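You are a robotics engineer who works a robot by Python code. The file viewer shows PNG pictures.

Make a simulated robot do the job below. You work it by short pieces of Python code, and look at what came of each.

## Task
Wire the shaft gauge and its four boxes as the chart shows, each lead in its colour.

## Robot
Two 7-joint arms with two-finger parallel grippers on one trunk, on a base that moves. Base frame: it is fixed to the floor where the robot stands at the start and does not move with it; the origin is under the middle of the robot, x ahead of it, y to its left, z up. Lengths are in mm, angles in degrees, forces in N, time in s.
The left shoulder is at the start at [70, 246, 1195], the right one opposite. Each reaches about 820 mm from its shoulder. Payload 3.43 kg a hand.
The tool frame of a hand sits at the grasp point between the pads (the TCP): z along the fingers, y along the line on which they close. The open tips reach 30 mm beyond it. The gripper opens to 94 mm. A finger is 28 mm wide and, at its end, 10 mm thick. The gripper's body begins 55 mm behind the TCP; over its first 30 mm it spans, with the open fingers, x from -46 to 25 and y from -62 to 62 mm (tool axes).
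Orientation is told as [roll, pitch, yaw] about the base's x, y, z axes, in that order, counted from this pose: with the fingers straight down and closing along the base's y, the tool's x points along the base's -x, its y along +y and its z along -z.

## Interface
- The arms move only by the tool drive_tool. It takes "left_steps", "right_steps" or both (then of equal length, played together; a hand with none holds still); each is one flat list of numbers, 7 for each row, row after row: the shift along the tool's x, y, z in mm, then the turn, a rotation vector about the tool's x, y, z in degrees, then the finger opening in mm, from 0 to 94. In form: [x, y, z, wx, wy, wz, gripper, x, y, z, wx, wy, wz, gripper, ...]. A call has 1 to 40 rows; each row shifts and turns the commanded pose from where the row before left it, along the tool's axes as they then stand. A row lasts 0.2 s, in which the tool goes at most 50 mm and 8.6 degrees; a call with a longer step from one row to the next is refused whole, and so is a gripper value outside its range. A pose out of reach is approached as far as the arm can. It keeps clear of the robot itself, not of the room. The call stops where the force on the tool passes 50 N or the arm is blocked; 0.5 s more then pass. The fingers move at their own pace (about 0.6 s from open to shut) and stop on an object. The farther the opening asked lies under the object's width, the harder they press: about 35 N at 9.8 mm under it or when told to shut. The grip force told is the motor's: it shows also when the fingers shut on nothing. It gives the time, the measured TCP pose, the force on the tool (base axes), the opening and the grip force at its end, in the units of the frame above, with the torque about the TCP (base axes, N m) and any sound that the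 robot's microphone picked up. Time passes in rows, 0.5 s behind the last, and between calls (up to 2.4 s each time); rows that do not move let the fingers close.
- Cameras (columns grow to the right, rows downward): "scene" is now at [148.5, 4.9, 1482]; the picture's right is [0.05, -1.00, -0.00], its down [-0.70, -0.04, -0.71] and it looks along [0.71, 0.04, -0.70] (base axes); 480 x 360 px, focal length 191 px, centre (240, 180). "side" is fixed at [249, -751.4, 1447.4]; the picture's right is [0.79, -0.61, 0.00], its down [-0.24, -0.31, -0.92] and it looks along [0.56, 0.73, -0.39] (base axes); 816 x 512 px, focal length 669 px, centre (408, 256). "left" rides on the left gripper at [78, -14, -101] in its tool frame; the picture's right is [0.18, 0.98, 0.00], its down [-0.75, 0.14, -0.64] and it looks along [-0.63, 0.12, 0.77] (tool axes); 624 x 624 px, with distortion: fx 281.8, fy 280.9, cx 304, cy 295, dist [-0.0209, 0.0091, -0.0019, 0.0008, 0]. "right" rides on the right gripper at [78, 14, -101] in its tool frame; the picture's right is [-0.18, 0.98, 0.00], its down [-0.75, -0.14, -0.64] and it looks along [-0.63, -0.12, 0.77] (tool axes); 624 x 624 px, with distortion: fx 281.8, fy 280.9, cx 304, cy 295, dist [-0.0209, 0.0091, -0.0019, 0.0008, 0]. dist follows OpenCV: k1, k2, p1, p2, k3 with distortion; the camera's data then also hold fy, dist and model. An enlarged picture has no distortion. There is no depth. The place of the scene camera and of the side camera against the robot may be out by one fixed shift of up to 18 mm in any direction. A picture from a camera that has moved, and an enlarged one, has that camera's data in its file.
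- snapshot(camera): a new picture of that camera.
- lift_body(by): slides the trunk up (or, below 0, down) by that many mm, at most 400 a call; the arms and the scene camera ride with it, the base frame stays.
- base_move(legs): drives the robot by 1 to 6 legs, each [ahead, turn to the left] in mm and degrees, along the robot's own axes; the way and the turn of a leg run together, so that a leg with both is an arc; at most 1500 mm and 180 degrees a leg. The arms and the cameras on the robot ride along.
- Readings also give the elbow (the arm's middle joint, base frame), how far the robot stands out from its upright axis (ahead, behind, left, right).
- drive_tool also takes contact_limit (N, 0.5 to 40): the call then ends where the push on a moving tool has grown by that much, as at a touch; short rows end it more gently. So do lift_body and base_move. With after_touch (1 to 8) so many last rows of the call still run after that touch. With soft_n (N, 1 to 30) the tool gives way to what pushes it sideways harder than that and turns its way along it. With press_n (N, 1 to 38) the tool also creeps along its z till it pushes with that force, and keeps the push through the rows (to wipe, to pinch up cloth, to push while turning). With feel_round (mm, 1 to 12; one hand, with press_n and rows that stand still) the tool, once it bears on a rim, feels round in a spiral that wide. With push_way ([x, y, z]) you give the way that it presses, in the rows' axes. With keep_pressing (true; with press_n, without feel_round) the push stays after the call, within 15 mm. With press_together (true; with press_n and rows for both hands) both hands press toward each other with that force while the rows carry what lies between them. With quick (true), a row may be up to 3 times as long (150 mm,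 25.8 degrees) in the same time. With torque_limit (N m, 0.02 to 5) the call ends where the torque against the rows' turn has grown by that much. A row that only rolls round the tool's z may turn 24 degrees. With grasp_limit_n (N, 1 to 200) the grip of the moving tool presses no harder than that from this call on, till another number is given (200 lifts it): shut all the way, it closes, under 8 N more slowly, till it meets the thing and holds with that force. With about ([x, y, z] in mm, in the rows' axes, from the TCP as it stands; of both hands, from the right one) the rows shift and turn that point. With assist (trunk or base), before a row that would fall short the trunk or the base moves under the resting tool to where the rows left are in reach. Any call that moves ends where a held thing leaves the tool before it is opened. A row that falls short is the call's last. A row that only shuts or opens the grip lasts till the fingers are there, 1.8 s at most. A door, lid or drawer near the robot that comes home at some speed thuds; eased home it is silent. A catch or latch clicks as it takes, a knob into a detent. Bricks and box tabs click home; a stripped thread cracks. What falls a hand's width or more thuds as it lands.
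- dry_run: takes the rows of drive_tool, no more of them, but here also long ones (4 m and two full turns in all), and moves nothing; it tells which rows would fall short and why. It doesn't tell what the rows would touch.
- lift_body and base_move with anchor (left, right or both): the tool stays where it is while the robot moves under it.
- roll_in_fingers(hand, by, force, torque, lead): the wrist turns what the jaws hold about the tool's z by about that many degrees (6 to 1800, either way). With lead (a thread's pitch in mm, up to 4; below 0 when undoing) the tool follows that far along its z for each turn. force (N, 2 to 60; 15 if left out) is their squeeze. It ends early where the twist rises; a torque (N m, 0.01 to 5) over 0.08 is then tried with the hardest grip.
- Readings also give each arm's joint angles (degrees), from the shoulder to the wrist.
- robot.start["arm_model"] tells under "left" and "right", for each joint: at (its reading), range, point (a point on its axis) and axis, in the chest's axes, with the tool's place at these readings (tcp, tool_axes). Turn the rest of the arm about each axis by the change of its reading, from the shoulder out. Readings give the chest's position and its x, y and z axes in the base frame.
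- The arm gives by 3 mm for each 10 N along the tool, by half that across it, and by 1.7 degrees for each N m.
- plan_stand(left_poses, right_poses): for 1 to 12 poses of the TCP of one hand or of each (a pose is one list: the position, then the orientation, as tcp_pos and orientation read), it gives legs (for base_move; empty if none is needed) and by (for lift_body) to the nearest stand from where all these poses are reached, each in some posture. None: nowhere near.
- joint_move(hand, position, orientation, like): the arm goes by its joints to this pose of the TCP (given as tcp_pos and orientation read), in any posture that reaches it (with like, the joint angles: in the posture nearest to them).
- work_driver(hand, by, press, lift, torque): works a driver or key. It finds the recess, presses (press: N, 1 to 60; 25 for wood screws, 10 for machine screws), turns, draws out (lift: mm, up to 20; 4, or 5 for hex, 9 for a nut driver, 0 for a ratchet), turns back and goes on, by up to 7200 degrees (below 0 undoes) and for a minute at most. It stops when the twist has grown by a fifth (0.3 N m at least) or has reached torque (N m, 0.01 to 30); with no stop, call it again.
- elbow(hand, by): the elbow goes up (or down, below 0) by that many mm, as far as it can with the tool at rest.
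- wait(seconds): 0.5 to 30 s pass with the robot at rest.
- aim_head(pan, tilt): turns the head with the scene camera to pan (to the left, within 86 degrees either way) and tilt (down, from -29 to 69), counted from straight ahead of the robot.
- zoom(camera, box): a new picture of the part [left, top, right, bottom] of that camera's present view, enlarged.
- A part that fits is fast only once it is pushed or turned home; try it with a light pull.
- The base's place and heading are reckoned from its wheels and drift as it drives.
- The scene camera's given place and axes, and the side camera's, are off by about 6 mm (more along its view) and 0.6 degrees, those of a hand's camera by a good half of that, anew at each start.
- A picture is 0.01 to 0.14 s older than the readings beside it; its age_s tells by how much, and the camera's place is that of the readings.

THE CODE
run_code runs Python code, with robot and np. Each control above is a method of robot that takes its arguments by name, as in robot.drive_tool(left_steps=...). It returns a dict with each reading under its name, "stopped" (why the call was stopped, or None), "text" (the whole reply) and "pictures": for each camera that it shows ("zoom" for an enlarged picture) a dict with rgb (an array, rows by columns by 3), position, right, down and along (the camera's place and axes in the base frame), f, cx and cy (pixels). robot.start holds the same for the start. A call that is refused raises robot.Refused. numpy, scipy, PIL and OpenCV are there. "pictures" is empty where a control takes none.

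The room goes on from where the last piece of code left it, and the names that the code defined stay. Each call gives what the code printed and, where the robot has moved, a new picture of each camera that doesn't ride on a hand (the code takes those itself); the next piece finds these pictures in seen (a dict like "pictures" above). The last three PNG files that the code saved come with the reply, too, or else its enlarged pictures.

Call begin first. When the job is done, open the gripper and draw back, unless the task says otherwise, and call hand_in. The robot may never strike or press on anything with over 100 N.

Request:
begin()

```text
The code runs in /workdir/runs/start0.
time_s: 0.0
left_tcp_pos: [507.2, 179.0, 1211.3]
left_orientation: [0.1, 0.0, -0.1]
left_contact_force: [0.3, 0.0, -0.2]
left_moment: [-0.01, -0.03, -0.01]
left_opening: 94.1
left_grasp_force: 0.0
left_joint angles: [159.2, 12.5, 22.8, 88.9, 7.7, -91.4, 49.7]
left_elbow: [199.6, 298.7, 1450.5]
right_tcp_pos: [365.2, -214.3, 1237.8]
right_orientation: [0.0, -0.2, 0.0]
right_contact_force: [0.1, -0.2, -0.2]
right_moment: [0.0, -0.01, 0.0]
right_opening: 94.0
right_grasp_force: 0.1
right_joint angles: [168.1, 49.9, 45.0, 117.3, -5.2, -113.6, 86.6]
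right_elbow: [133.9, -452.9, 1390.2]
trunk travel left (down, up): [-775.0, 65.0]
robot x, y, heading: [-0.5, 3.5, 0.0]
stands out: [567.0, 272.0, 366.0, 533.0]
chest position: [-0.4, -0.5, 1196.0]
chest axes: [[1.0, 0.0, -0.0001], [0.0, 1.0, 0.0001], [0.0001, -0.0001, 1.0]]
head pan, tilt: [2.9, 44.8]
at 0 s; pictures: scene, side
```

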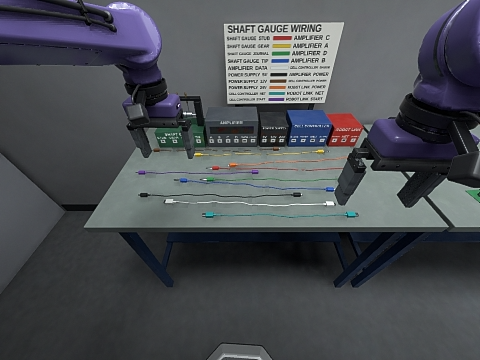

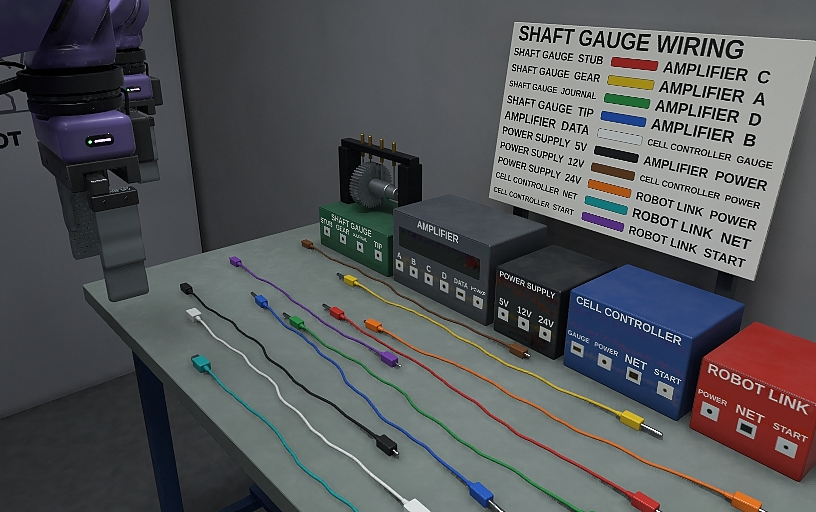

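```python
import json
from PIL import Image
print(robot.start.keys())
print(robot.start['arm_model'])
for k,v in robot.start['pictures'].items():
    print(k,{a:b for a,b in v.items() if a!='rgb'})
r=robot.zoom(camera='side',box=[480,10,816,290])
r=robot.zoom(camera='side',box=[300,180,580,370])
r=robot.zoom(camera='side',box=[540,270,816,490])
print(r['text'])
```

```text
dict_keys(['stopped', 'text', 'time_s', 'left_tcp_pos', 'left_orientation', 'left_contact_force', 'left_moment', 'left_opening', 'left_grasp_force', 'left_joint angles', 'left_elbow', 'right_tcp_pos', 'right_orientation', 'right_contact_force', 'right_moment', 'right_opening', 'right_grasp_force', 'right_joint angles', 'right_elbow', 'trunk travel left (down, up)', 'robot x, y, heading', 'stands out', 'chest position', 'chest axes', 'head pan, tilt', 'pictures', 'arm_model'])
{'left': {'at': [159.21, 12.46, 22.77, 88.87, 7.73, -91.42, 49.73], 'range': [[-66.0, 170.0], [-23.0, 147.0], [-147.0, 147.0], [2.0, 144.0], [-164.0, 164.0], [-164.0, 164.0], [-172.0, 172.0]], 'point': [[69.9, 177.1, 0.1], [69.9, 246.3, 0.1], [100.0, 265.1, 79.4], [196.6, 297.6, 257.0], [302.5, 264.2, 259.5], [506.9, 179.3, 206.9], [506.9, 179.3, 151.9]], 'axis': [[0.0, -1.0, 0.0001], [-0.9349, 0.0, 0.3549], [-0.3465, -0.2158, -0.9129], [0.2912, 0.9003, -0.3234], [-0.8983, 0.3736, 0.2311], [-0.6609, -0.5597, 0.5], [-0.0004, 0.0002, 1.0]], 'slides': [False, False, False, False, False, False, False], 'tcp': [506.9, 179.2, 16.9], 'tool_axes': [[-1.0, -0.0001, -0.0004], [-0.0001, 1.0, -0.0002], [0.0004, -0.0002, -1.0]]}, 'right': {'at': [168.07, 49.89, 45.03, 117.33, -5.17, -113.59, 86.57], 'range': [[-66.0, 170.0], [-23.0, 147.0], [-147.0, 147.0], [2.0, 144.0], [-164.0, 164.0], [-164.0, 164.0], [-172.0, 172.0]], 'point': [[69.9, -177.0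, 0.1], [69.9, -246.2, 0.1], [81.4, -312.6, 54.9], [132.2, -454.1, 194.0], [216.5, -387.1, 221.3], [364.9, -215.2, 232.9], [365.0, -215.1, 177.9]], 'axis': [[0.0, -1.0, 0.0001], [0.9784, 0.0, -0.2067], [0.1332, -0.7647, 0.6305], [-0.5805, 0.4554, 0.675], [0.6525, 0.7561, 0.051], [0.865, -0.0512, -0.4992], [0.0011, 0.0005, -1.0]], 'slides': [False, False, False, False, False, False, False], 'tcp': [365.1, -215.1, 42.9], 'tool_axes': [[-1.0, -0.0004, -0.0011], [-0.0004, 1.0, 0.0005], [0.0011, 0.0005, -1.0]]}}
scene {'position': array([ 148.5,    4.9, 1482. ]), 'right': array([ 5.010e-02, -9.987e-01, -1.000e-04]), 'down': array([-0.7036, -0.0352, -0.7097]), 'along': array([ 0.7088,  0.0356, -0.7045]), 'f': 191.0, 'cx': 240.0, 'cy': 180.0, 'age_s': 0.02}
right {'position': array([ 286. , -201.3, 1339.5]), 'right': array([0.1839, 0.983 , 0.0011]), 'down': array([ 0.7537, -0.1416,  0.6418]), 'along': array([ 0.6311, -0.1172, -0.7669]), 'f': 281.8, 'cx': 304.0, 'cy': 295.0, 'fy': 280.9, 'dist': array([-0.0209,  0.0091, -0.0019,  0.0008,  0.    ]), 'model': 'radial', 'age_s': 0.024}
left {'position': array([ 430. ,  165.4, 1313.7]), 'right': array([-0.1831,  0.9831, -0.0013]), 'down': array([0.7527, 0.141 , 0.6431]), 'along': array([ 0.6325,  0.1167, -0.7657]), 'f': 281.8, 'cx': 304.0, 'cy': 295.0, 'fy': 280.9, 'dist': array([-0.0209,  0.0091, -0.0019,  0.0008,  0.    ]), 'model': 'radial', 'age_s': 0.041}
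side {'position': array([ 249. , -751.4, 1447.4]), 'right': array([ 0.7904, -0.6125,  0.    ]), 'down': array([-0.2365, -0.3052, -0.9224]), 'along': array([ 0.565 ,  0.7291, -0.3862]), 'f': 669.0, 'cx': 408.0, 'cy': 256.0, 'age_s': 0.07}
2.33 times; it has an f, cx and cy of its own
at 0 s; pictures: 002_zoom.png, 003_zoom.png, 004_zoom.png
```

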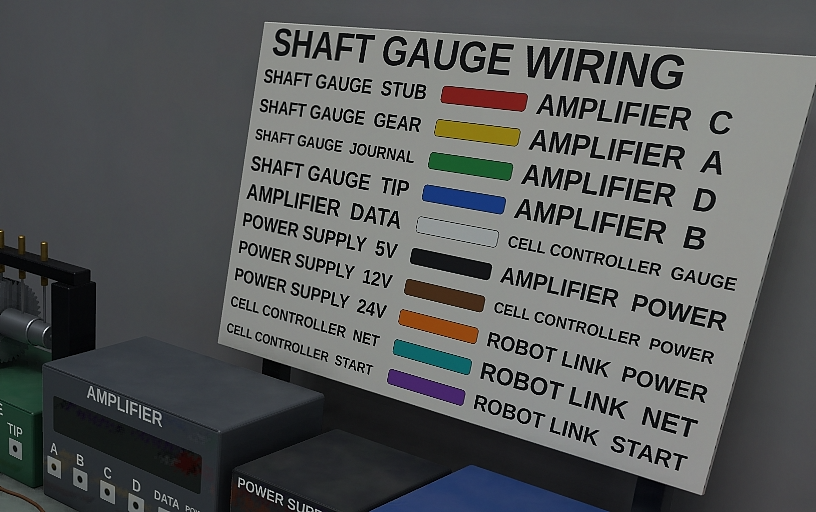

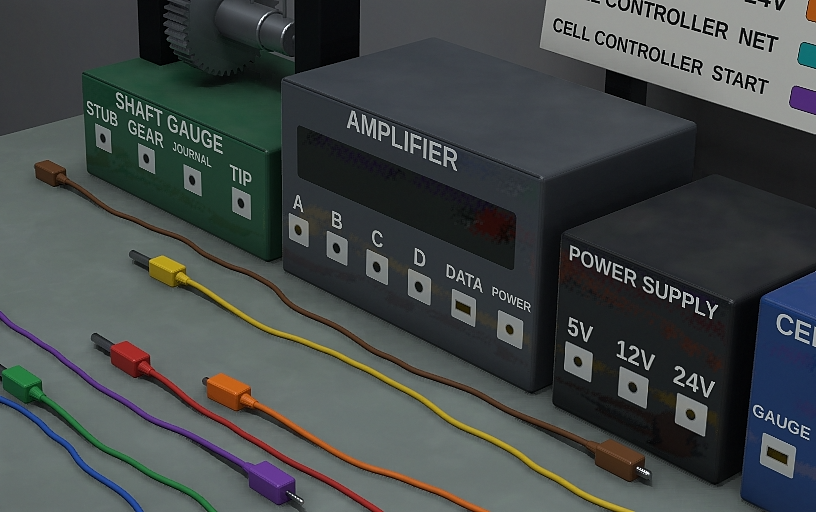

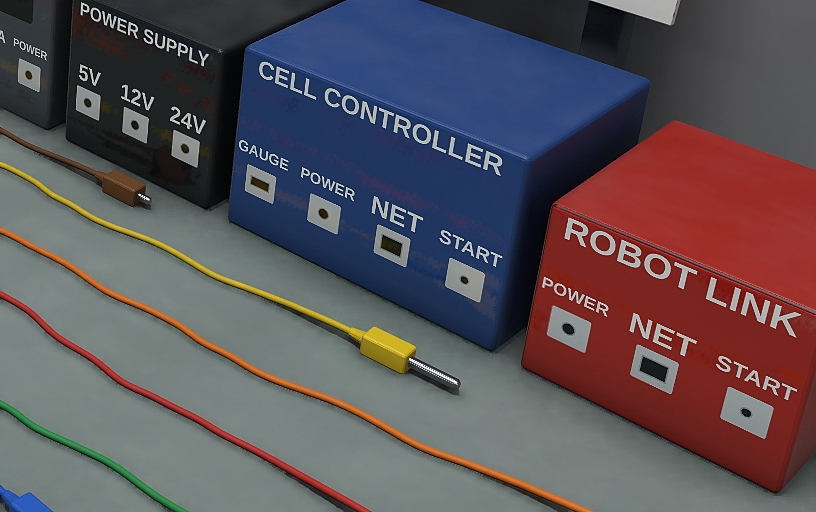

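```python
import cv2, os
def save(p,name): Image.fromarray(p['rgb']).save(name)
for c in ['left','right']:
    r=robot.snapshot(camera=c); save(r['pictures'][c],c+'.png')
r=robot.zoom(camera='scene',box=[110,90,390,250]); save(r['pictures']['zoom'],'z.png')
print(r['pictures']['zoom']['rgb'].shape)
```

```text
(360, 480, 3)
at 0 s; pictures: left.png, right.png, z.png
```

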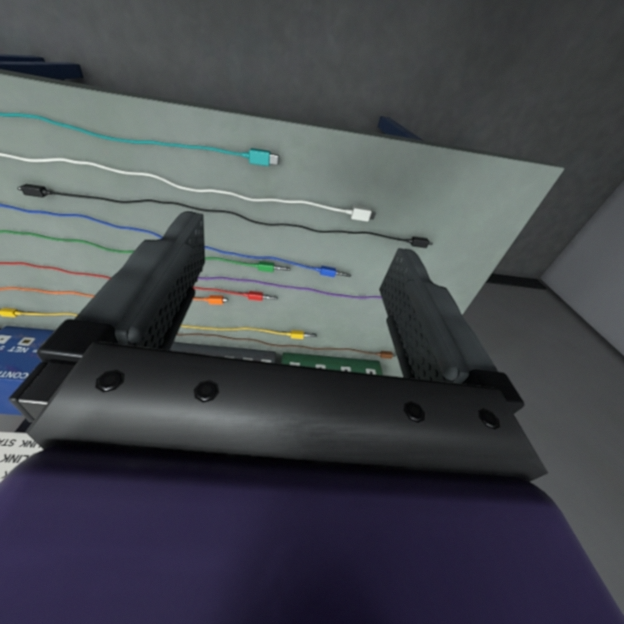

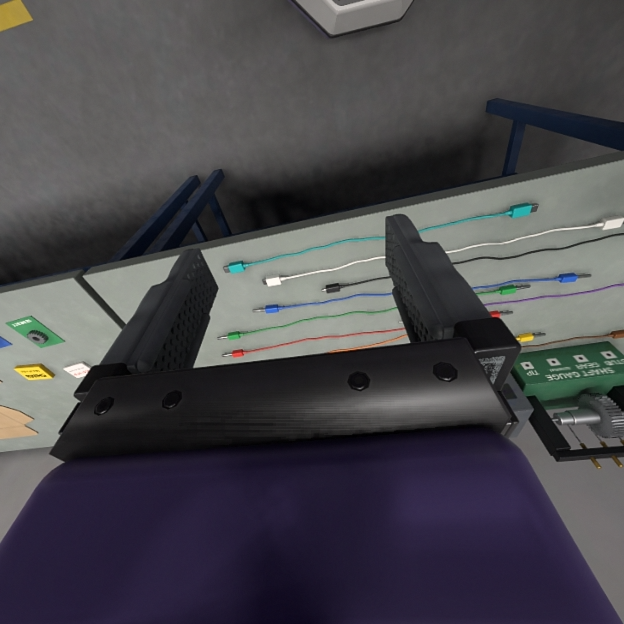

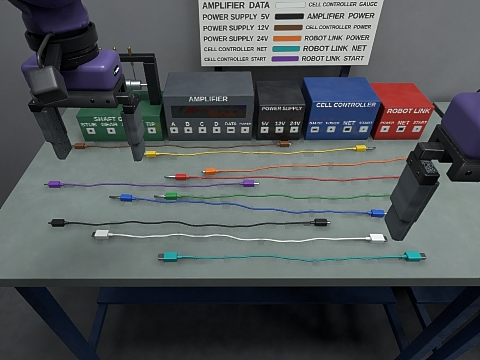

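```python
from scipy.spatial.transform import Rotation as Rot
np.set_printoptions(precision=2,suppress=True,linewidth=160)
def ray(p,u,v):
    if 'dist' in p and p.get('dist') is not None:
        K=np.array([[p['f'],0,p['cx']],[0,p.get('fy',p['f']),p['cy']],[0,0,1.]])
        x,y=cv2.undistortPoints(np.array([[[u,v]]],float),K,np.array(p['dist'],float))[0,0]
    else:
        x=(u-p['cx'])/p['f']; y=(v-p['cy'])/p.get('fy',p['f'])
    d=np.array(p['along'])+x*np.array(p['right'])+y*np.array(p['down'])
    return np.array(p['position'],float),d/np.linalg.norm(d)
def proj(p,P):
    P=np.atleast_2d(P)-np.array(p['position'])
    c=np.stack([P@p['right'],P@p['down'],P@p['along']],1)
    if 'dist' in p and p.get('dist') is not None:
        K=np.array([[p['f'],0,p['cx']],[0,p.get('fy',p['f']),p['cy']],[0,0,1.]])
        o=cv2.projectPoints(c,np.zeros(3),np.zeros(3),K,np.array(p['dist'],float))[0][:,0]
    else:
        o=np.stack([p['cx']+p['f']*c[:,0]/c[:,2],p['cy']+p.get('fy',p['f'])*c[:,1]/c[:,2]],1)
    return o if len(o)>1 else o[0]
def tri(obs):
    A=np.zeros((3,3));b=np.zeros(3);rs=[]
    for p,u,v in obs:
        o,d=ray(p,u,v);M=np.eye(3)-np.outer(d,d);A+=M;b+=M@o;rs.append((o,M))
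    X=np.linalg.solve(A,b)
    return X,[round(float(np.linalg.norm(M@(X-o))),1) for o,M in rs]
def onplane(p,u,v,ax,val):
    o,d=ray(p,u,v);return o+d*(val-o[ax])/d[ax]
S=robot.start['pictures']; L=S['left'];Rr=S['right'];SD=S['side'];SC=S['scene'];Z=r['pictures']['zoom']
print(tri([(L,260,157),(Rr,521,210),(SD,201,364),(Z,170,257)]))
print(tri([(L,361,214),(Rr,612,224),(SD,194,315),(Z,101,234)]))
print(tri([(L,327,271),(Rr,568,277),(SD,261,300),(Z,126,198)]))
print(tri([(L,563,167),(SD,83,286),(SC,84,226)]))
print('STUB',tri([(Rr,609,355),(SD,327,231),(Z,90,131)]))
print('TIP',tri([(Rr,528,366),(SD,378,255),(Z,152,131)]))
print('A',tri([(SD,399,265),(Z,173,130)]))
print('START',tri([(SD,786,447),(Z,416,129)]))
```

```text
(array([539.02, 126.94, 902.55]), [2.5, 12.5, 5.4, 10.9])
(array([592.7 , 288.87, 902.25]), [4.6, 12.5, 6.4, 12.8])
(array([704.06, 261.1 , 905.69]), [3.9, 14.5, 5.5, 12.8])
(array([473.91, 553.05, 898.8 ]), [8.8, 5.8, 10.0])
STUB (array([950.91, 431.57, 931.16]), [16.4, 7.6, 10.4])
TIP (array([954.27, 247.02, 935.08]), [14.7, 6.0, 10.1])
A (array([961.29, 192.77, 938.44]), [5.0, 5.0])
START (array([ 993.29, -518.88,  942.81]), [6.2, 6.2])
at 0 s; pictures: none, as the robot has not moved
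```

```python
R0=np.diag([-1.,1,-1])
def RM(rpy): return Rot.from_euler('xyz',rpy,degrees=True).as_matrix()@R0
def RPY(R): return Rot.from_matrix(R@R0).as_euler('xyz',degrees=True)
ST={'r':robot.start}
def upd(r):
    if 'left_tcp_pos' in r: ST['r']=r
    return r
def pose(h): r=ST['r']; return np.array(r[h+'_tcp_pos'],float),RM(r[h+'_orientation'])
print('base front',tri([(SC,262,346),(Rr,398,20)]),tri([(SC,222,345),(Rr,332,36)]))
r=upd(robot.aim_head(pan=0,tilt=69)); print(r['text']); print(r['pictures'].keys())
r=robot.zoom(camera='right',box=[200,0,624,260]); save(r['pictures']['zoom'],'z.png')
```

```text
base front (array([236.48, -50.85, 703.57]), [28.7, 28.7]) (array([245.44,   8.  ,  59.44]), [104.0, 104.0])
time_s: 1.3
left_tcp_pos: [507.3, 179.0, 1211.3]
left_orientation: [0.1, 0.0, -0.1]
left_contact_force: [-0.3, 0.3, 0.3]
left_moment: [0.02, 0.0, -0.02]
left_opening: 94.1
left_grasp_force: 0.1
left_joint angles: [159.2, 12.5, 22.8, 88.9, 7.7, -91.4, 49.7]
left_elbow: [199.6, 298.7, 1450.5]
right_tcp_pos: [365.3, -214.3, 1237.8]
right_orientation: [0.0, -0.2, 0.0]
right_contact_force: [-0.8, -0.2, 0.0]
right_moment: [0.0, 0.01, -0.04]
right_opening: 94.0
right_grasp_force: 0.0
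right_joint angles: [168.1, 49.9, 45.0, 117.3, -5.2, -113.6, 86.6]
right_elbow: [133.9, -452.9, 1390.2]
trunk travel left (down, up): [-775.0, 65.0]
robot x, y, heading: [-0.5, 3.5, 0.0]
stands out: [567.0, 272.0, 366.0, 533.0]
chest position: [-0.3, -0.5, 1196.0]
chest axes: [[1.0, 0.0, -0.0001], [0.0, 1.0, 0.0001], [0.0001, -0.0001, 1.0]]
head pan, tilt: [0.0, 68.7]
dict_keys([])
at 1 s; pictures: scene, side, z.png
```

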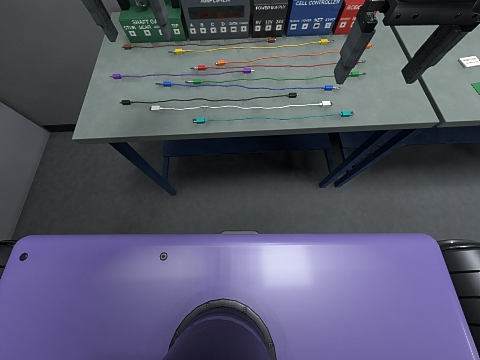

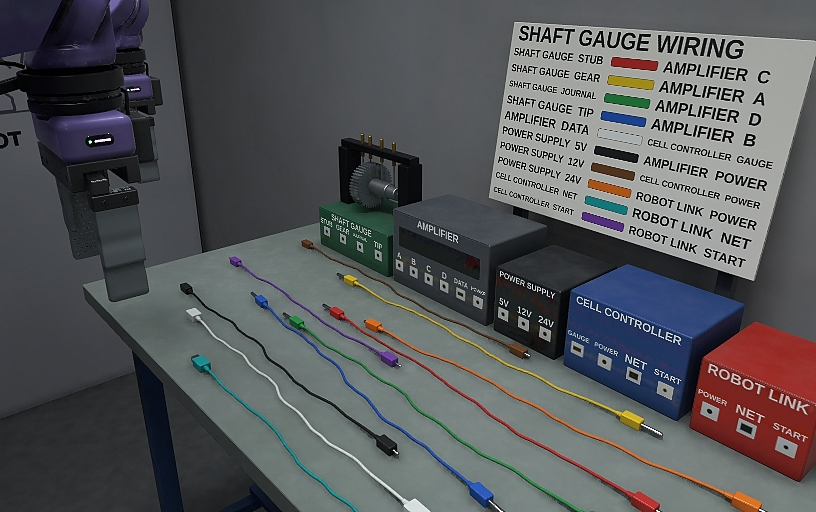

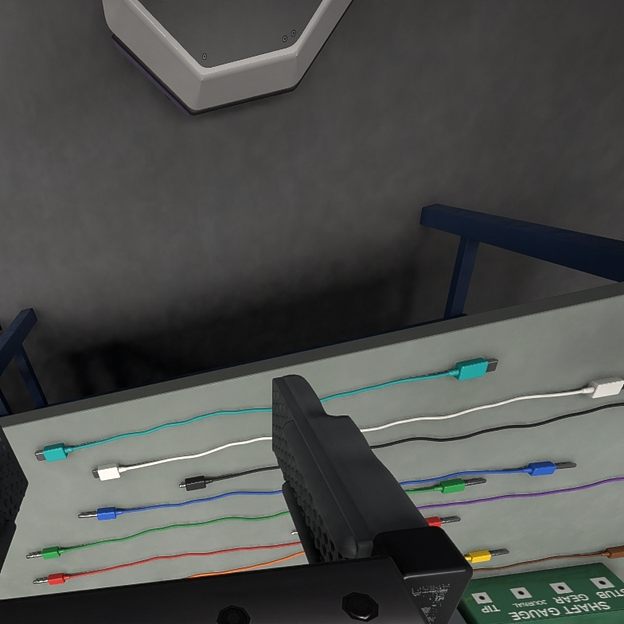

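```python
from scipy.optimize import least_squares
AM=robot.start['arm_model']
def fk(h,q):
    m=AM[h];Rm=np.eye(3);t=np.zeros(3);pts=[]
    for i in range(7):
        a=np.array(m['axis'][i]);a=a/np.linalg.norm(a);p=np.array(m['point'][i])
        pts.append(Rm@p+t)
        Ri=Rot.from_rotvec(a*np.radians(q[i]-m['at'][i])).as_matrix()
        t=Rm@(p-Ri@p)+t;Rm=Rm@Ri
    return Rm@np.array(m['tcp'])+t,Rm@np.array(m['tool_axes']).T,np.array(pts)
def ik(h,P,Rt,chest,q0=None,w=0.02):
    m=AM[h];rg=np.array(m['range']);q0=np.array(m['at'] if q0 is None else q0,float)
    def f(q):
        p,Rq,_=fk(h,q)
        return np.r_[p+chest-P,Rot.from_matrix(Rq@Rt.T).as_rotvec()*200,w*(q-q0)]
    s=least_squares(f,np.clip(q0,rg[:,0]+4,rg[:,1]-4),bounds=(rg[:,0]+3,rg[:,1]-3),max_nfev=60)
    return s.x,np.linalg.norm(s.fun[:6])
for bx in [200,280]:
  ch=np.array([bx,0,1196.])
  print('base',bx)
  for h,P,o in [('left',[915,430,965],[0,-30,0]),('left',[915,0,965],[0,-30,0]),('right',[940,-520,965],[0,-30,0]),('right',[915,0,965],[0,-30,0]),('right',[915,200,965],[0,-30,0]),
      ('left',[540,120,935],[0,-30,90]),('left',[900,450,935],[0,-30,90]),('left',[800,50,935],[0,-30,90]),('right',[540,-330,935],[0,-30,-90]),('right',[880,-330,935],[0,-30,-90]),('right',[780,0,935],[0,-30,-90]),('right',[800,-480,935],[0,-30,-90])]:
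    q,e=ik(h,np.array(P,float),RM(o),ch); print(h,P,o,q.round(0),round(e,1))
print(robot.plan_stand(left_poses=[[915,430,965,0,-30,0],[915,0,965,0,-30,0],[540,120,935,0,-30,90]],right_poses=[[940,-520,965,0,-30,0],[915,0,965,0,-30,0],[540,-330,935,0,-30,-90]])['text'])
```

```text
base 200
left [915, 430, 965] [0, -30, 0] [112.  31.  19.  54. -18. -37.   1.] 0.0
left [915, 0, 965] [0, -30, 0] [106. -20.  15.  40. -18. -46.  52.] 0.0
right [940, -520, 965] [0, -30, 0] [ 87.  30.  49.  11. -20. -60. -11.] 10.6
right [915, 0, 965] [0, -30, 0] [102. -12.  36.  40. -45. -53.  62.] 0.0
right [915, 200, 965] [0, -30, 0] [  81.  -20.   90.   31. -106.  -63.   76.] 75.5
left [540, 120, 935] [0, -30, 90] [147. -20.  32. 121. -19. -53. 169.] 11.4
left [900, 450, 935] [0, -30, 90] [ 87.   9. -12.  11.   6. -83. 111.] 14.5
left [800, 50, 935] [0, -30, 90] [  99.  -20.   30.   36.  -20. -104.  165.] 0.1
right [540, -330, 935] [0, -30, -90] [147. -20.  -2. 137. -35. -21. 143.] 0.1
right [880, -330, 935] [0, -30, -90] [ 96.   5.  22.  30. -29. -89. 133.] 0.1
right [780, 0, 935] [0, -30, -90] [  98.  -20.   40.   38.  -27. -105.  169.] 15.9
right [800, -480, 935] [0, -30, -90] [115.  29.  17.  66. -50. -71. 131.] 0.0
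base 280
left [915, 430, 965] [0, -30, 0] [130.  37.   7.  82. -35. -24.   9.] 0.0
left [915, 0, 965] [0, -30, 0] [125. -20.  19.  74. -33. -31.  68.] 0.0
right [940, -520, 965] [0, -30, 0] [110.  54.  41.  60. -47. -45.   5.] 0.0
right [915, 0, 965] [0, -30, 0] [115.  -2.  42.  74. -67. -50.  88.] 0.0
right [915, 200, 965] [0, -30, 0] [  81.  -20.   90.   41. -104.  -77.   88.] 36.2
left [540, 120, 935] [0, -30, 90] [157. -20.  40. 135. -15. -46. 169.] 24.5
left [900, 450, 935] [0, -30, 90] [112.   2. -17.  61.  -4. -57. 110.] 0.0
left [800, 50, 935] [0, -30, 90] [118. -20.  27.  71. -17. -85. 169.] 2.0
right [540, -330, 935] [0, -30, -90] [145.  -7.   3. 141. -54. -36. 169.] 39.9
right [880, -330, 935] [0, -30, -90] [116.  13.  18.  72. -41. -75. 146.] 0.0
right [780, 0, 935] [0, -30, -90] [118. -20.  33.  70. -18. -86. 169.] 23.8
right [800, -480, 935] [0, -30, -90] [127.  44.  17.  91. -68. -75. 146.] 0.0
legs: None
by: None
at 1 s; pictures: scene, side
```

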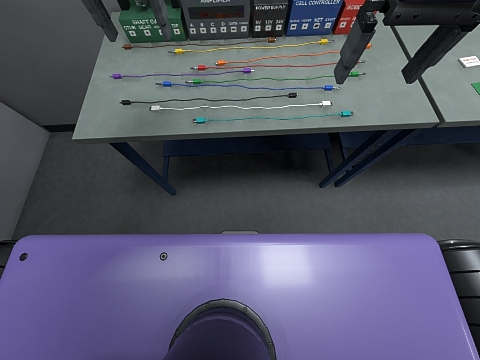

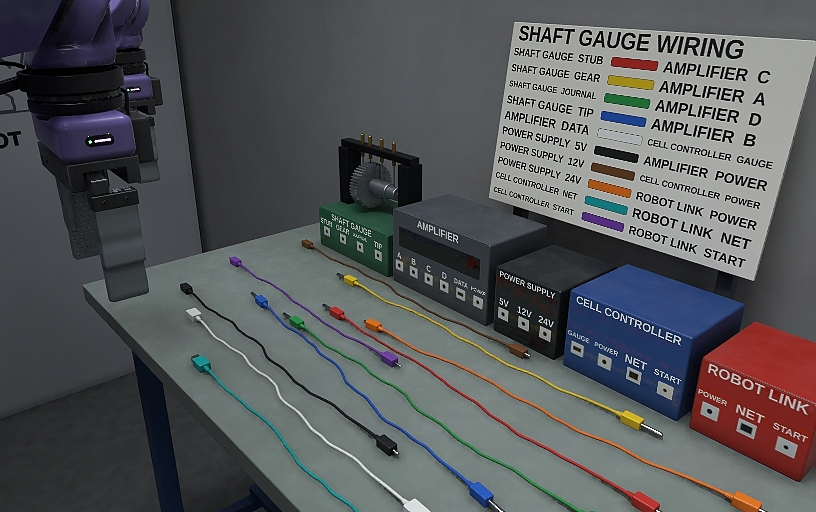

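```python
def brief(r,h=None):
    s=f"t={r['time_s']} stopped={r['stopped']}"
    for a in ([h] if h else ['left','right']):
        s+=f"\n {a}: p={r[a+'_tcp_pos']} o={r[a+'_orientation']} F={r[a+'_contact_force']} M={r[a+'_moment']} open={r[a+'_opening']} g={r[a+'_grasp_force']} q={np.round(r[a+'_joint angles']).astype(int).tolist()}"
    known=set(robot.start.keys())
    ex={k:v for k,v in r.items() if k not in known}
    if ex: s+='\n extra '+str(ex)
    print(s)
def mkrows(P0,Ra,P1,Rb,g,step=30,astep=6,n=None):
    rv=Rot.from_matrix(Ra.T@Rb).as_rotvec()
    if n is None: n=max(1,int(np.ceil(np.linalg.norm(P1-P0)/step)),int(np.ceil(np.degrees(np.linalg.norm(rv))/astep)))
    rows=[];Rc=Ra.copy()
    for i in range(n):
        rows.append(list(Rc.T@(P1-P0)/n)+list(np.degrees(rv)/n)+[g]);Rc=Rc@Rot.from_rotvec(rv/n).as_matrix()
    return rows
G={'left':94.,'right':94.}
def flat(rows): return [float(x) for r_ in rows for x in r_]
def pathrows(h,wps,g=None,step=30,astep=6):
    P0,Ra=pose(h);rows=[];g=G[h] if g is None else g
    for P,o in wps:
        P=np.array(P,float) if P is not None else P0
        Rb=Ra if o is None else (RM(o) if np.ndim(o)==1 else o)
        rows+=mkrows(P0,Ra,P,Rb,g,step,astep);P0,Ra=P,Rb
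    return rows
def drive(h,rows,**kw):
    for i in range(0,len(rows),40):
        r=upd(robot.drive_tool(**{h+'_steps':flat(rows[i:i+40])},**kw))
        G[h]=rows[min(i+39,len(rows)-1)][6]
        if r['stopped']: break
    return r
def dry(h,wps,**k):
    rows=pathrows(h,wps,**k); t=robot.dry_run(**{h+'_steps':flat(rows[:40])}); return t
def go(h,P=None,o=None,g=None,step=30,astep=6,v=True,**kw):
    r=drive(h,pathrows(h,[(P,o)],g,step,astep),**kw)
    if v or r['stopped']: brief(r,h)
    return r
def snap(c):
    return robot.snapshot(camera=c)['pictures'][c]
def zoom(c,box): return robot.zoom(camera=c,box=[float(x) for x in box])['pictures']['zoom']
upd(robot.aim_head(pan=0,tilt=48))
r=upd(robot.base_move(legs=[[250,0]])); print(r['text'])
print(dry('left',[([800,300,1080],[0,-30,0])]))
```

```text
time_s: 4.8
left_tcp_pos: [763.5, 181.2, 1210.8]
left_orientation: [0.1, 0.1, -0.1]
left_contact_force: [1.4, -0.1, 0.0]
left_moment: [-0.01, 0.0, 0.01]
left_opening: 94.1
left_grasp_force: 0.0
left_joint angles: [159.2, 12.5, 22.8, 88.9, 7.7, -91.4, 49.7]
left_elbow: [450.9, 300.0, 1451.7]
right_tcp_pos: [621.2, -213.0, 1237.0]
right_orientation: [0.0, -0.1, 0.0]
right_contact_force: [-0.2, 0.3, -0.2]
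right_moment: [-0.01, -0.02, -0.01]
right_opening: 94.0
right_grasp_force: 0.1
right_joint angles: [168.1, 49.9, 45.0, 117.3, -5.2, -113.6, 86.6]
right_elbow: [388.6, -451.4, 1388.8]
trunk travel left (down, up): [-775.0, 65.0]
robot x, y, heading: [255.9, 1.2, -0.2]
stands out: [569.0, 272.0, 366.0, 533.0]
chest position: [256.6, 1.9, 1196.0]
chest axes: [[1.0, -0.0005, -0.0016], [0.0005, 1.0, 0.0001], [0.0016, -0.0001, 1.0]]
head pan, tilt: [0.0, 48.0]
{'stopped': None, 'text': 'every row is in reach', 'every row is in reach': '', 'pictures': {}}
at 5 s; pictures: scene, side
```

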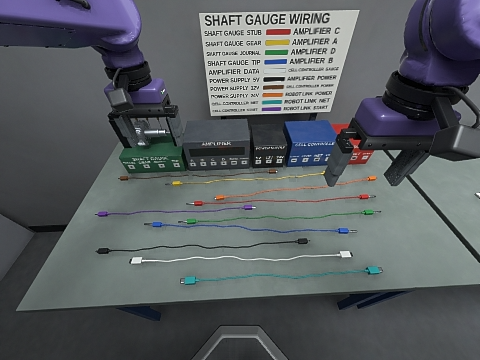

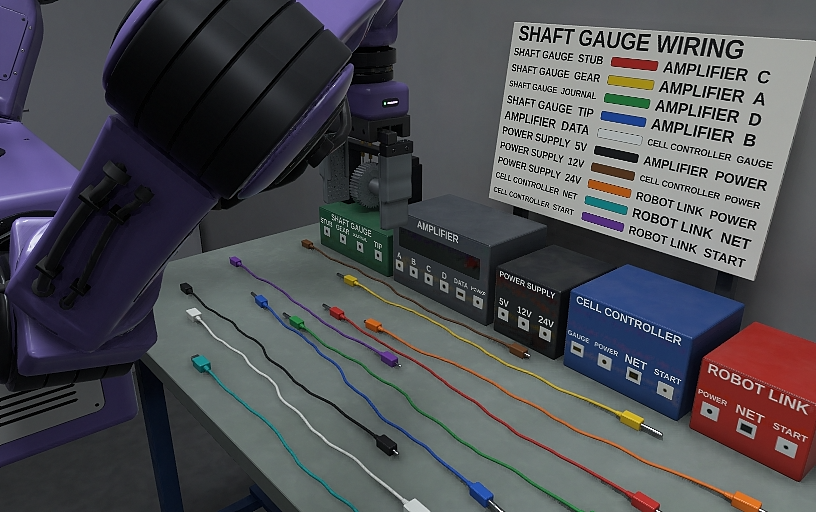

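```python
go('left',[800,340,1080],[0,-30,0])
go('left',[860,340,1010],[0,-30,0])
p1=snap('left');save(p1,'a.png')
```

```text
t=7.1 stopped=None
 left: p=[798.1, 342.1, 1079.9] o=[0.0, -30.3, -0.1] F=[0.8, -0.4, 0.4] M=[-0.02, 0.0, 0.01] open=94.1 g=0.0 q=[163, 27, -2, 114, -41, -26, 30]
 extra {"left joints allow a turn about the tool's z of": [230.0, -220.0]}
t=8.4 stopped=None
 left: p=[858.7, 337.7, 1009.1] o=[0.0, -30.0, 0.1] F=[0.6, -0.2, -0.7] M=[-0.03, -0.01, 0.01] open=94.1 g=0.1 q=[143, 25, 4, 100, -44, -20, 31]
 extra {"left joints allow a turn about the tool's z of": [230.0, -230.0]}
at 8 s; pictures: scene, side, a.png
```

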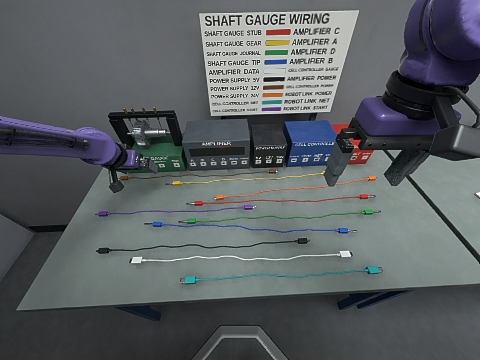

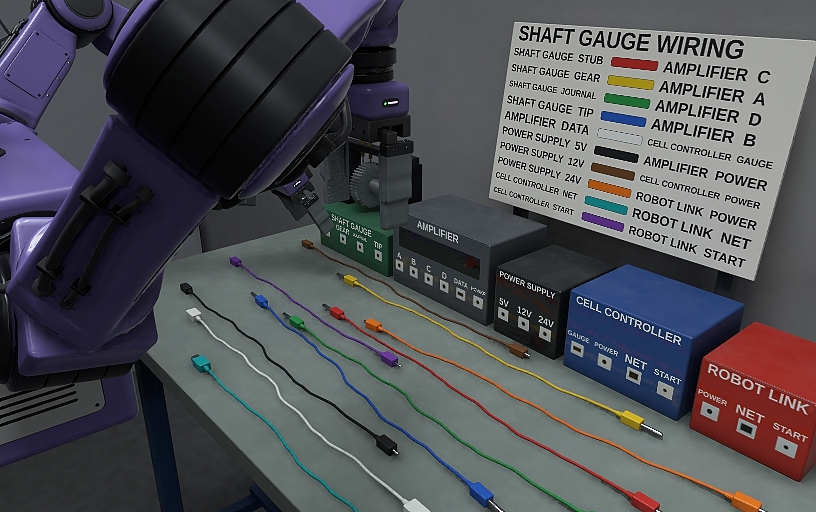

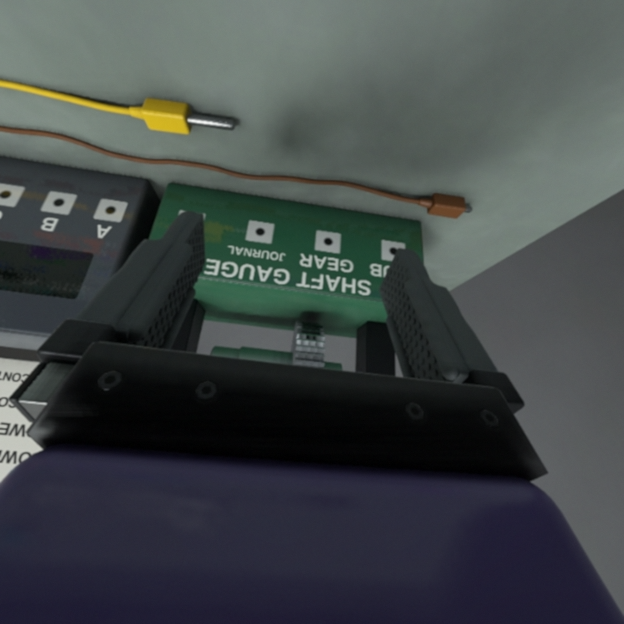

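```python
def shot(h,box=None):
    r=robot.snapshot(camera=h) if box is None else robot.zoom(camera=h,box=[float(x) for x in box])
    p=dict(list(r['pictures'].values())[0]) if box is not None else dict(r['pictures'][h])
    p['hand']=h; p['P'],p['R']=pose(h)
    return p
SV=[]
for P,o in [([850,400,1000],[0,-30,0]),([850,400,1030],[0,-20,-30]),([850,300,1000],[0,-30,30]),([860,260,985],[0,-35,0]),([850,170,1000],[0,-30,0]),([840,150,1040],[0,-10,-25]),([850,80,1000],[0,-30,0]),([850,0,1000],[0,-30,0])]:
    t=dry('left',[(P,o)])['text']
    if t!='every row is in reach': print(P,o,t); continue
    go('left',P,o); upd(robot.wait(seconds=0.5))
    SV.append(shot('left'))
im=np.vstack([np.hstack([p['rgb'][::-1,::-1][250:] for p in SV[i:i+2]]) for i in range(0,len(SV)-1,2)])
Image.fromarray(im).save('a.png')
z=shot('left',[150,100,450,400]); print({k:v for k,v in z.items() if k!='rgb'},z['rgb'].shape); print({k:v for k,v in SV[-1].items() if k!='rgb'})
save(z,'b.png')
```

```text
t=9.6 stopped=None
 left: p=[851.9, 401.2, 1000.8] o=[-0.1, -30.0, 0.0] F=[-0.5, 0.6, 0.1] M=[-0.02, 0.0, 0.03] open=94.1 g=0.0 q=[144, 35, 2, 97, -45, -22, 22]
 extra {"left joints allow a turn about the tool's z of": [210.0, -230.0]}
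t=11.7 stopped=None
 left: p=[849.0, 398.4, 1029.8] o=[-0.2, -19.9, -29.9] F=[0.5, 0.2, 0.3] M=[0.0, 0.0, 0.0] open=94.1 g=0.1 q=[138, 49, 20, 84, -31, -57, -10]
 extra {"left joints allow a turn about the tool's z of": [180.0, -230.0]}
t=15.1 stopped=None
 left: p=[850.6, 299.5, 1001.1] o=[0.1, -30.1, 29.9] F=[-0.1, 0.3, 0.2] M=[-0.02, 0.0, -0.01] open=94.1 g=0.0 q=[141, -4, -4, 101, -30, -19, 67]
 extra {"left joints allow a turn about the tool's z of": [280.0, -110.0]}
t=17.3 stopped=None
 left: p=[860.0, 260.6, 985.7] o=[-0.1, -35.0, 0.3] F=[-1.1, -0.5, 0.6] M=[0.0, 0.02, -0.05] open=94.1 g=0.0 q=[140, 2, -1, 105, -48, 0, 46]
 extra {"left joints allow a turn about the tool's z of": [330.0, -340.0]}
t=19.3 stopped=None
 left: p=[849.4, 169.1, 997.5] o=[0.2, -30.0, -0.5] F=[-0.9, -0.3, -0.4] M=[-0.02, -0.03, 0.01] open=94.1 g=0.1 q=[141, -2, 11, 103, -43, -15, 56]
 extra {"left joints allow a turn about the tool's z of": [250.0, -150.0]}
t=21.6 stopped=None
 left: p=[840.8, 151.1, 1041.1] o=[-0.4, -9.9, -24.9] F=[-0.2, -0.5, -0.4] M=[-0.02, 0.02, -0.01] open=94.1 g=0.0 q=[133, 18, 32, 87, -25, -60, 26]
 extra {"left joints allow a turn about the tool's z of": [230.0, -180.0]}
t=23.8 stopped=None
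 left: p=[849.2, 80.5, 1002.5] o=[-0.3, -30.2, 0.3] F=[1.2, -0.1, 0.1] M=[0.0, 0.01, 0.03] open=94.1 g=0.0 q=[140, -13, 17, 96, -36, -21, 63]
 extra {"left joints allow a turn about the tool's z of": [260.0, -20.0]}
t=25.5 stopped=None
 left: p=[847.6, -1.1, 997.8] o=[0.6, -30.0, -0.1] F=[-0.7, -0.2, 0.2] M=[0.02, -0.01, 0.0] open=94.1 g=0.0 q=[135, -17, 26, 86, -42, -33, 78]
 extra {"left joints allow a turn about the tool's z of": [270.0, 0.0]}
{'position': array([ 731. ,  -16.7, 1047.1]), 'right': array([-0.16,  0.98, -0.08]), 'down': array([0.33, 0.13, 0.93]), 'along': array([ 0.93,  0.12, -0.35]), 'f': 579.2, 'cx': 320.7, 'cy': 404.8, 'age_s': 0.022, 'hand': 'left', 'P': array([847.8,  -1. , 997.9]), 'R': array([[-0.87, -0.  ,  0.5 ],
       [ 0.  ,  1.  ,  0.01],
       [-0.5 ,  0.01, -0.87]])} (624, 624, 3)
{'position': array([ 731. ,  -16.7, 1047.1]), 'right': array([-0.16,  0.98, -0.08]), 'down': array([0.33, 0.13, 0.93]), 'along': array([ 0.93,  0.12, -0.35]), 'f': 281.8, 'cx': 304.0, 'cy': 295.0, 'fy': 280.9, 'dist': array([-0.02,  0.01, -0.  ,  0.  ,  0.  ]), 'model': 'radial', 'age_s': 0.022, 'hand': 'left', 'P': array([847.8,  -1. , 997.9]), 'R': array([[-0.87, -0.  ,  0.5 ],
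       [ 0.  ,  1.  ,  0.01],
       [-0.5 ,  0.01, -0.87]])}
at 26 s; pictures: scene, side, a.png, b.png
```

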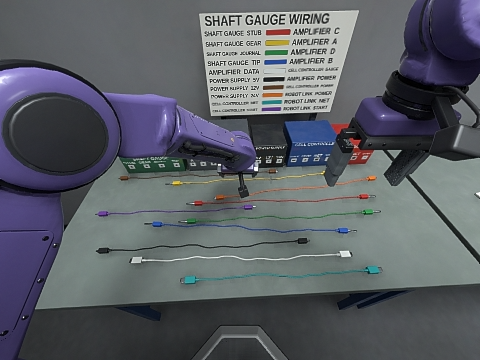

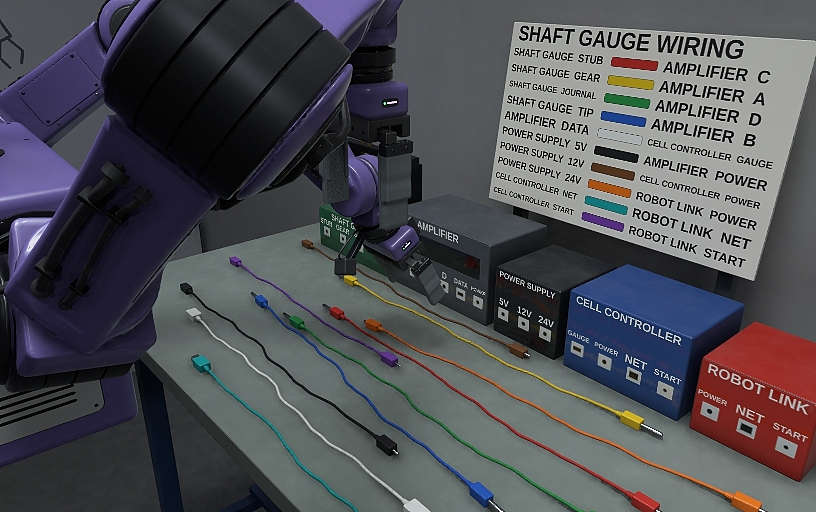

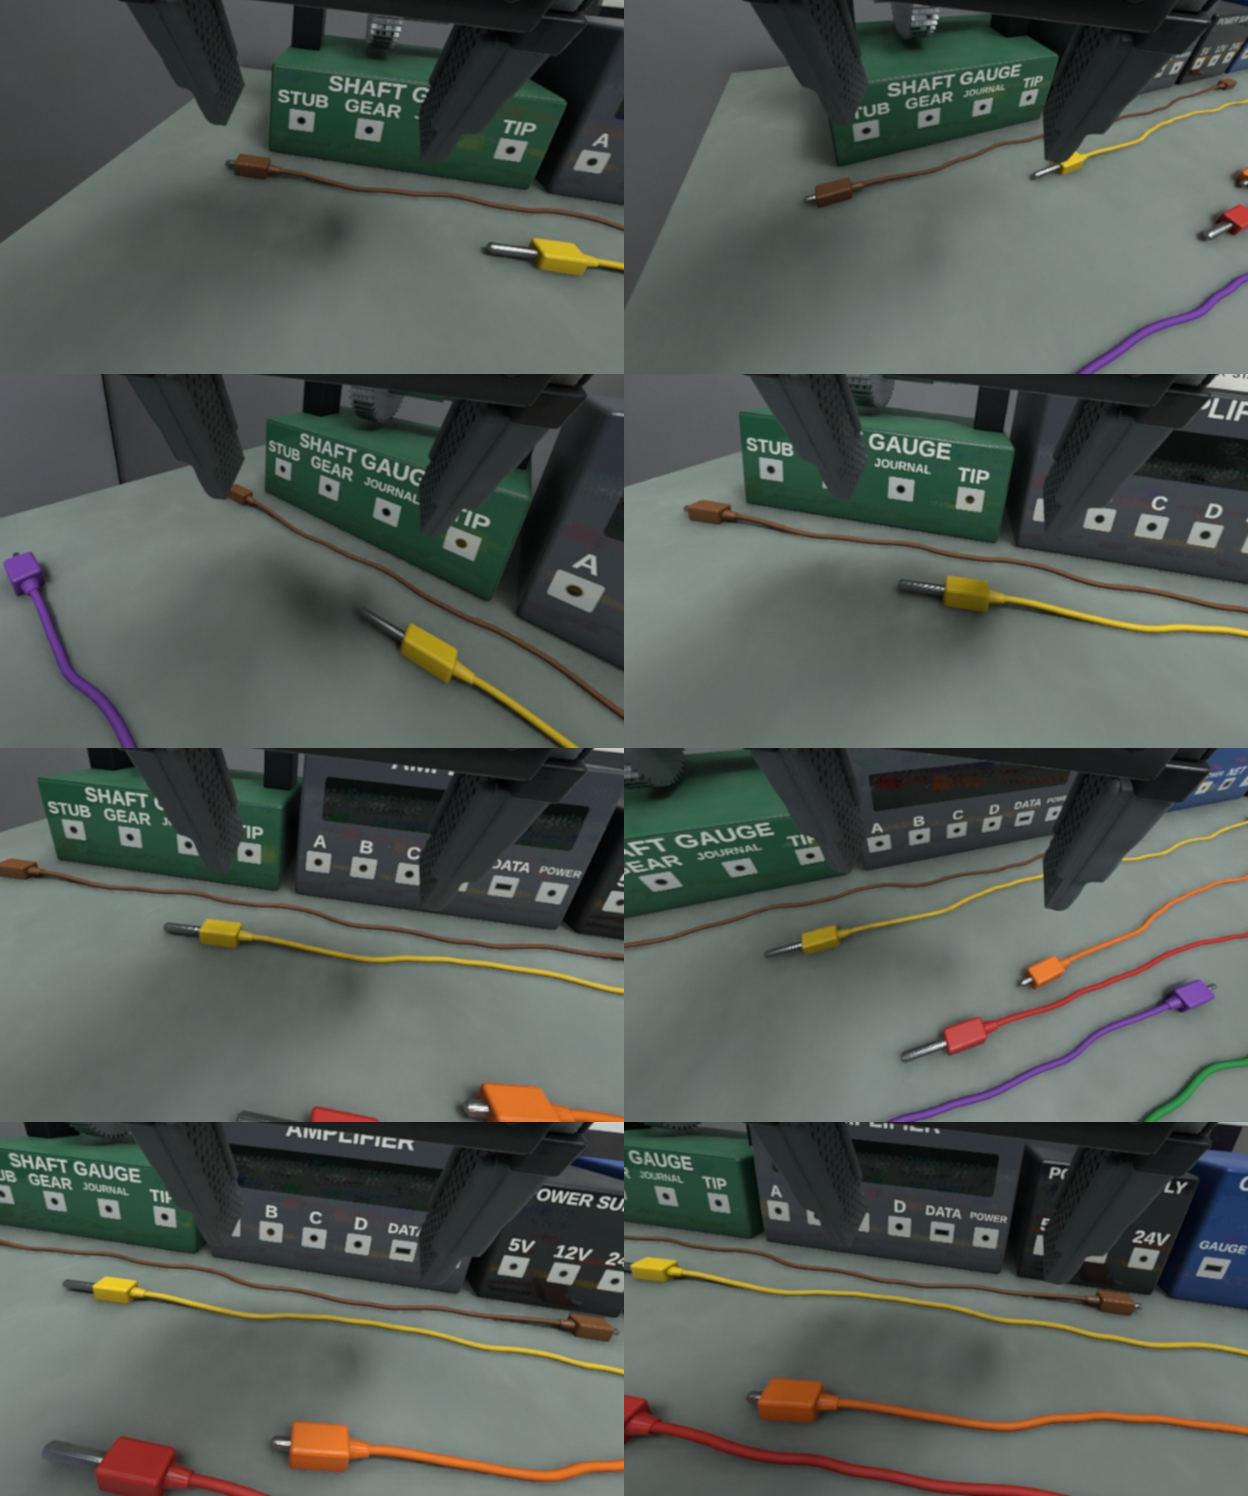

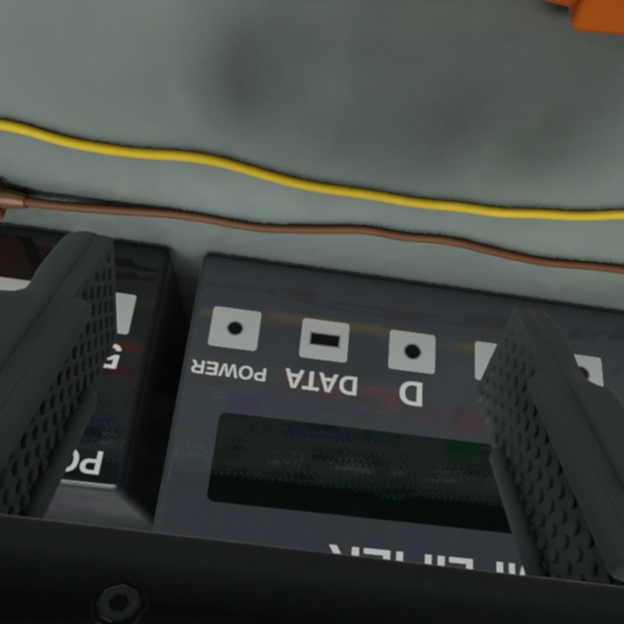

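```python
def brief(r,h=None):
    s=f"t={r['time_s']} stop={r['stopped']}"
    for a in ([h] if h else ['left','right']):
        s+=f" {a}: p={r[a+'_tcp_pos']} o={r[a+'_orientation']} F={r[a+'_contact_force']} M={r[a+'_moment']} op={r[a+'_opening']} g={r[a+'_grasp_force']} q={np.round(r[a+'_joint angles']).astype(int).tolist()}"
    known=set(robot.start.keys())
    ex={k:v for k,v in r.items() if k not in known and 'allow a turn' not in k}
    if ex: s+='\n extra '+str(ex)
    print(s)
go('left',[780,330,1100],[0,-30,0])
go('right',[760,-300,1100],[0,-30,0])
SVR=[]
for P,o in [([850,-30,1000],[0,-30,0]),([850,-100,1030],[0,-20,30]),([860,-160,985],[0,-35,0]),([850,-250,1000],[0,-30,-30]),([860,-300,1000],[0,-30,0]),([850,-380,1040],[0,-10,25]),([870,-420,1000],[0,-30,0]),([870,-500,990],[0,-30,0])]:
    t=dry('right',[(P,o)])['text']
    if t!='every row is in reach': print(P,o,t); continue
    go('right',P,o); upd(robot.wait(seconds=0.5))
    SVR.append(shot('right'))
im=np.vstack([np.hstack([p['rgb'][::-1,::-1][250:] for p in SVR[i:i+2]]) for i in range(0,len(SVR)-1,2)])
Image.fromarray(im).save('a.png')
```

```text
t=29.0 stop=None left: p=[781.5, 330.5, 1097.4] o=[-0.1, -30.0, -0.2] F=[-0.1, -0.6, -0.1] M=[-0.03, 0.0, 0.02] op=94.1 g=0.0 q=[168, 37, 3, 117, -54, -38, 46]
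t=31.2 stop=None right: p=[756.5, -301.3, 1102.0] o=[0.2, -29.9, -0.1] F=[-0.4, 0.1, 0.8] M=[0.02, -0.02, 0.03] op=94.0 g=0.0 q=[139, 74, 50, 124, -74, -82, 73]
t=34.0 stop=None right: p=[852.5, -29.8, 996.4] o=[0.1, -29.9, -0.1] F=[-0.5, 0.1, 0.2] M=[0.02, -0.02, 0.01] op=94.0 g=0.0 q=[112, 15, 58, 90, -81, -66, 98]
t=36.2 stop=None right: p=[848.3, -100.1, 1030.7] o=[-0.5, -20.2, 30.2] F=[-0.5, 0.1, -0.2] M=[-0.02, -0.02, 0.01] op=94.0 g=0.1 q=[110, 33, 67, 91, -64, -70, 46]
t=38.5 stop=None right: p=[860.1, -158.8, 984.5] o=[0.4, -34.8, -0.2] F=[0.0, 0.0, -0.1] M=[0.01, 0.02, -0.01] op=94.0 g=0.0 q=[112, 37, 55, 102, -98, -60, 93]
t=40.7 stop=None right: p=[849.9, -248.8, 1000.9] o=[-0.5, -30.1, -29.7] F=[-0.5, 0.0, 0.4] M=[0.01, 0.0, 0.01] op=94.0 g=0.1 q=[118, 40, 50, 100, -83, -76, 114]
t=42.8 stop=None right: p=[861.6, -301.3, 999.7] o=[0.3, -29.9, -0.1] F=[0.3, -0.5, -0.1] M=[0.03, 0.0, 0.01] op=94.0 g=0.0 q=[115, 57, 54, 101, -86, -60, 64]
t=45.2 stop=None right: p=[848.4, -379.3, 1042.7] o=[-0.2, -10.2, 25.1] F=[-0.2, 0.4, 0.7] M=[0.01, -0.04, -0.01] op=94.0 g=0.1 q=[117, 56, 57, 80, -48, -86, 19]
t=47.5 stop=None right: p=[870.2, -419.5, 997.7] o=[-0.2, -30.0, 0.1] F=[0.7, -0.1, -0.1] M=[0.01, 0.01, -0.01] op=94.0 g=0.1 q=[114, 66, 54, 90, -78, -57, 41]
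t=49.1 stop=None right: p=[868.6, -501.6, 990.7] o=[-0.1, -30.0, 0.1] F=[0.8, -0.3, -0.2] M=[-0.01, -0.03, -0.02] op=94.0 g=0.1 q=[112, 70, 54, 79, -69, -55, 23]
at 50 s; pictures: scene, side, a.png
```

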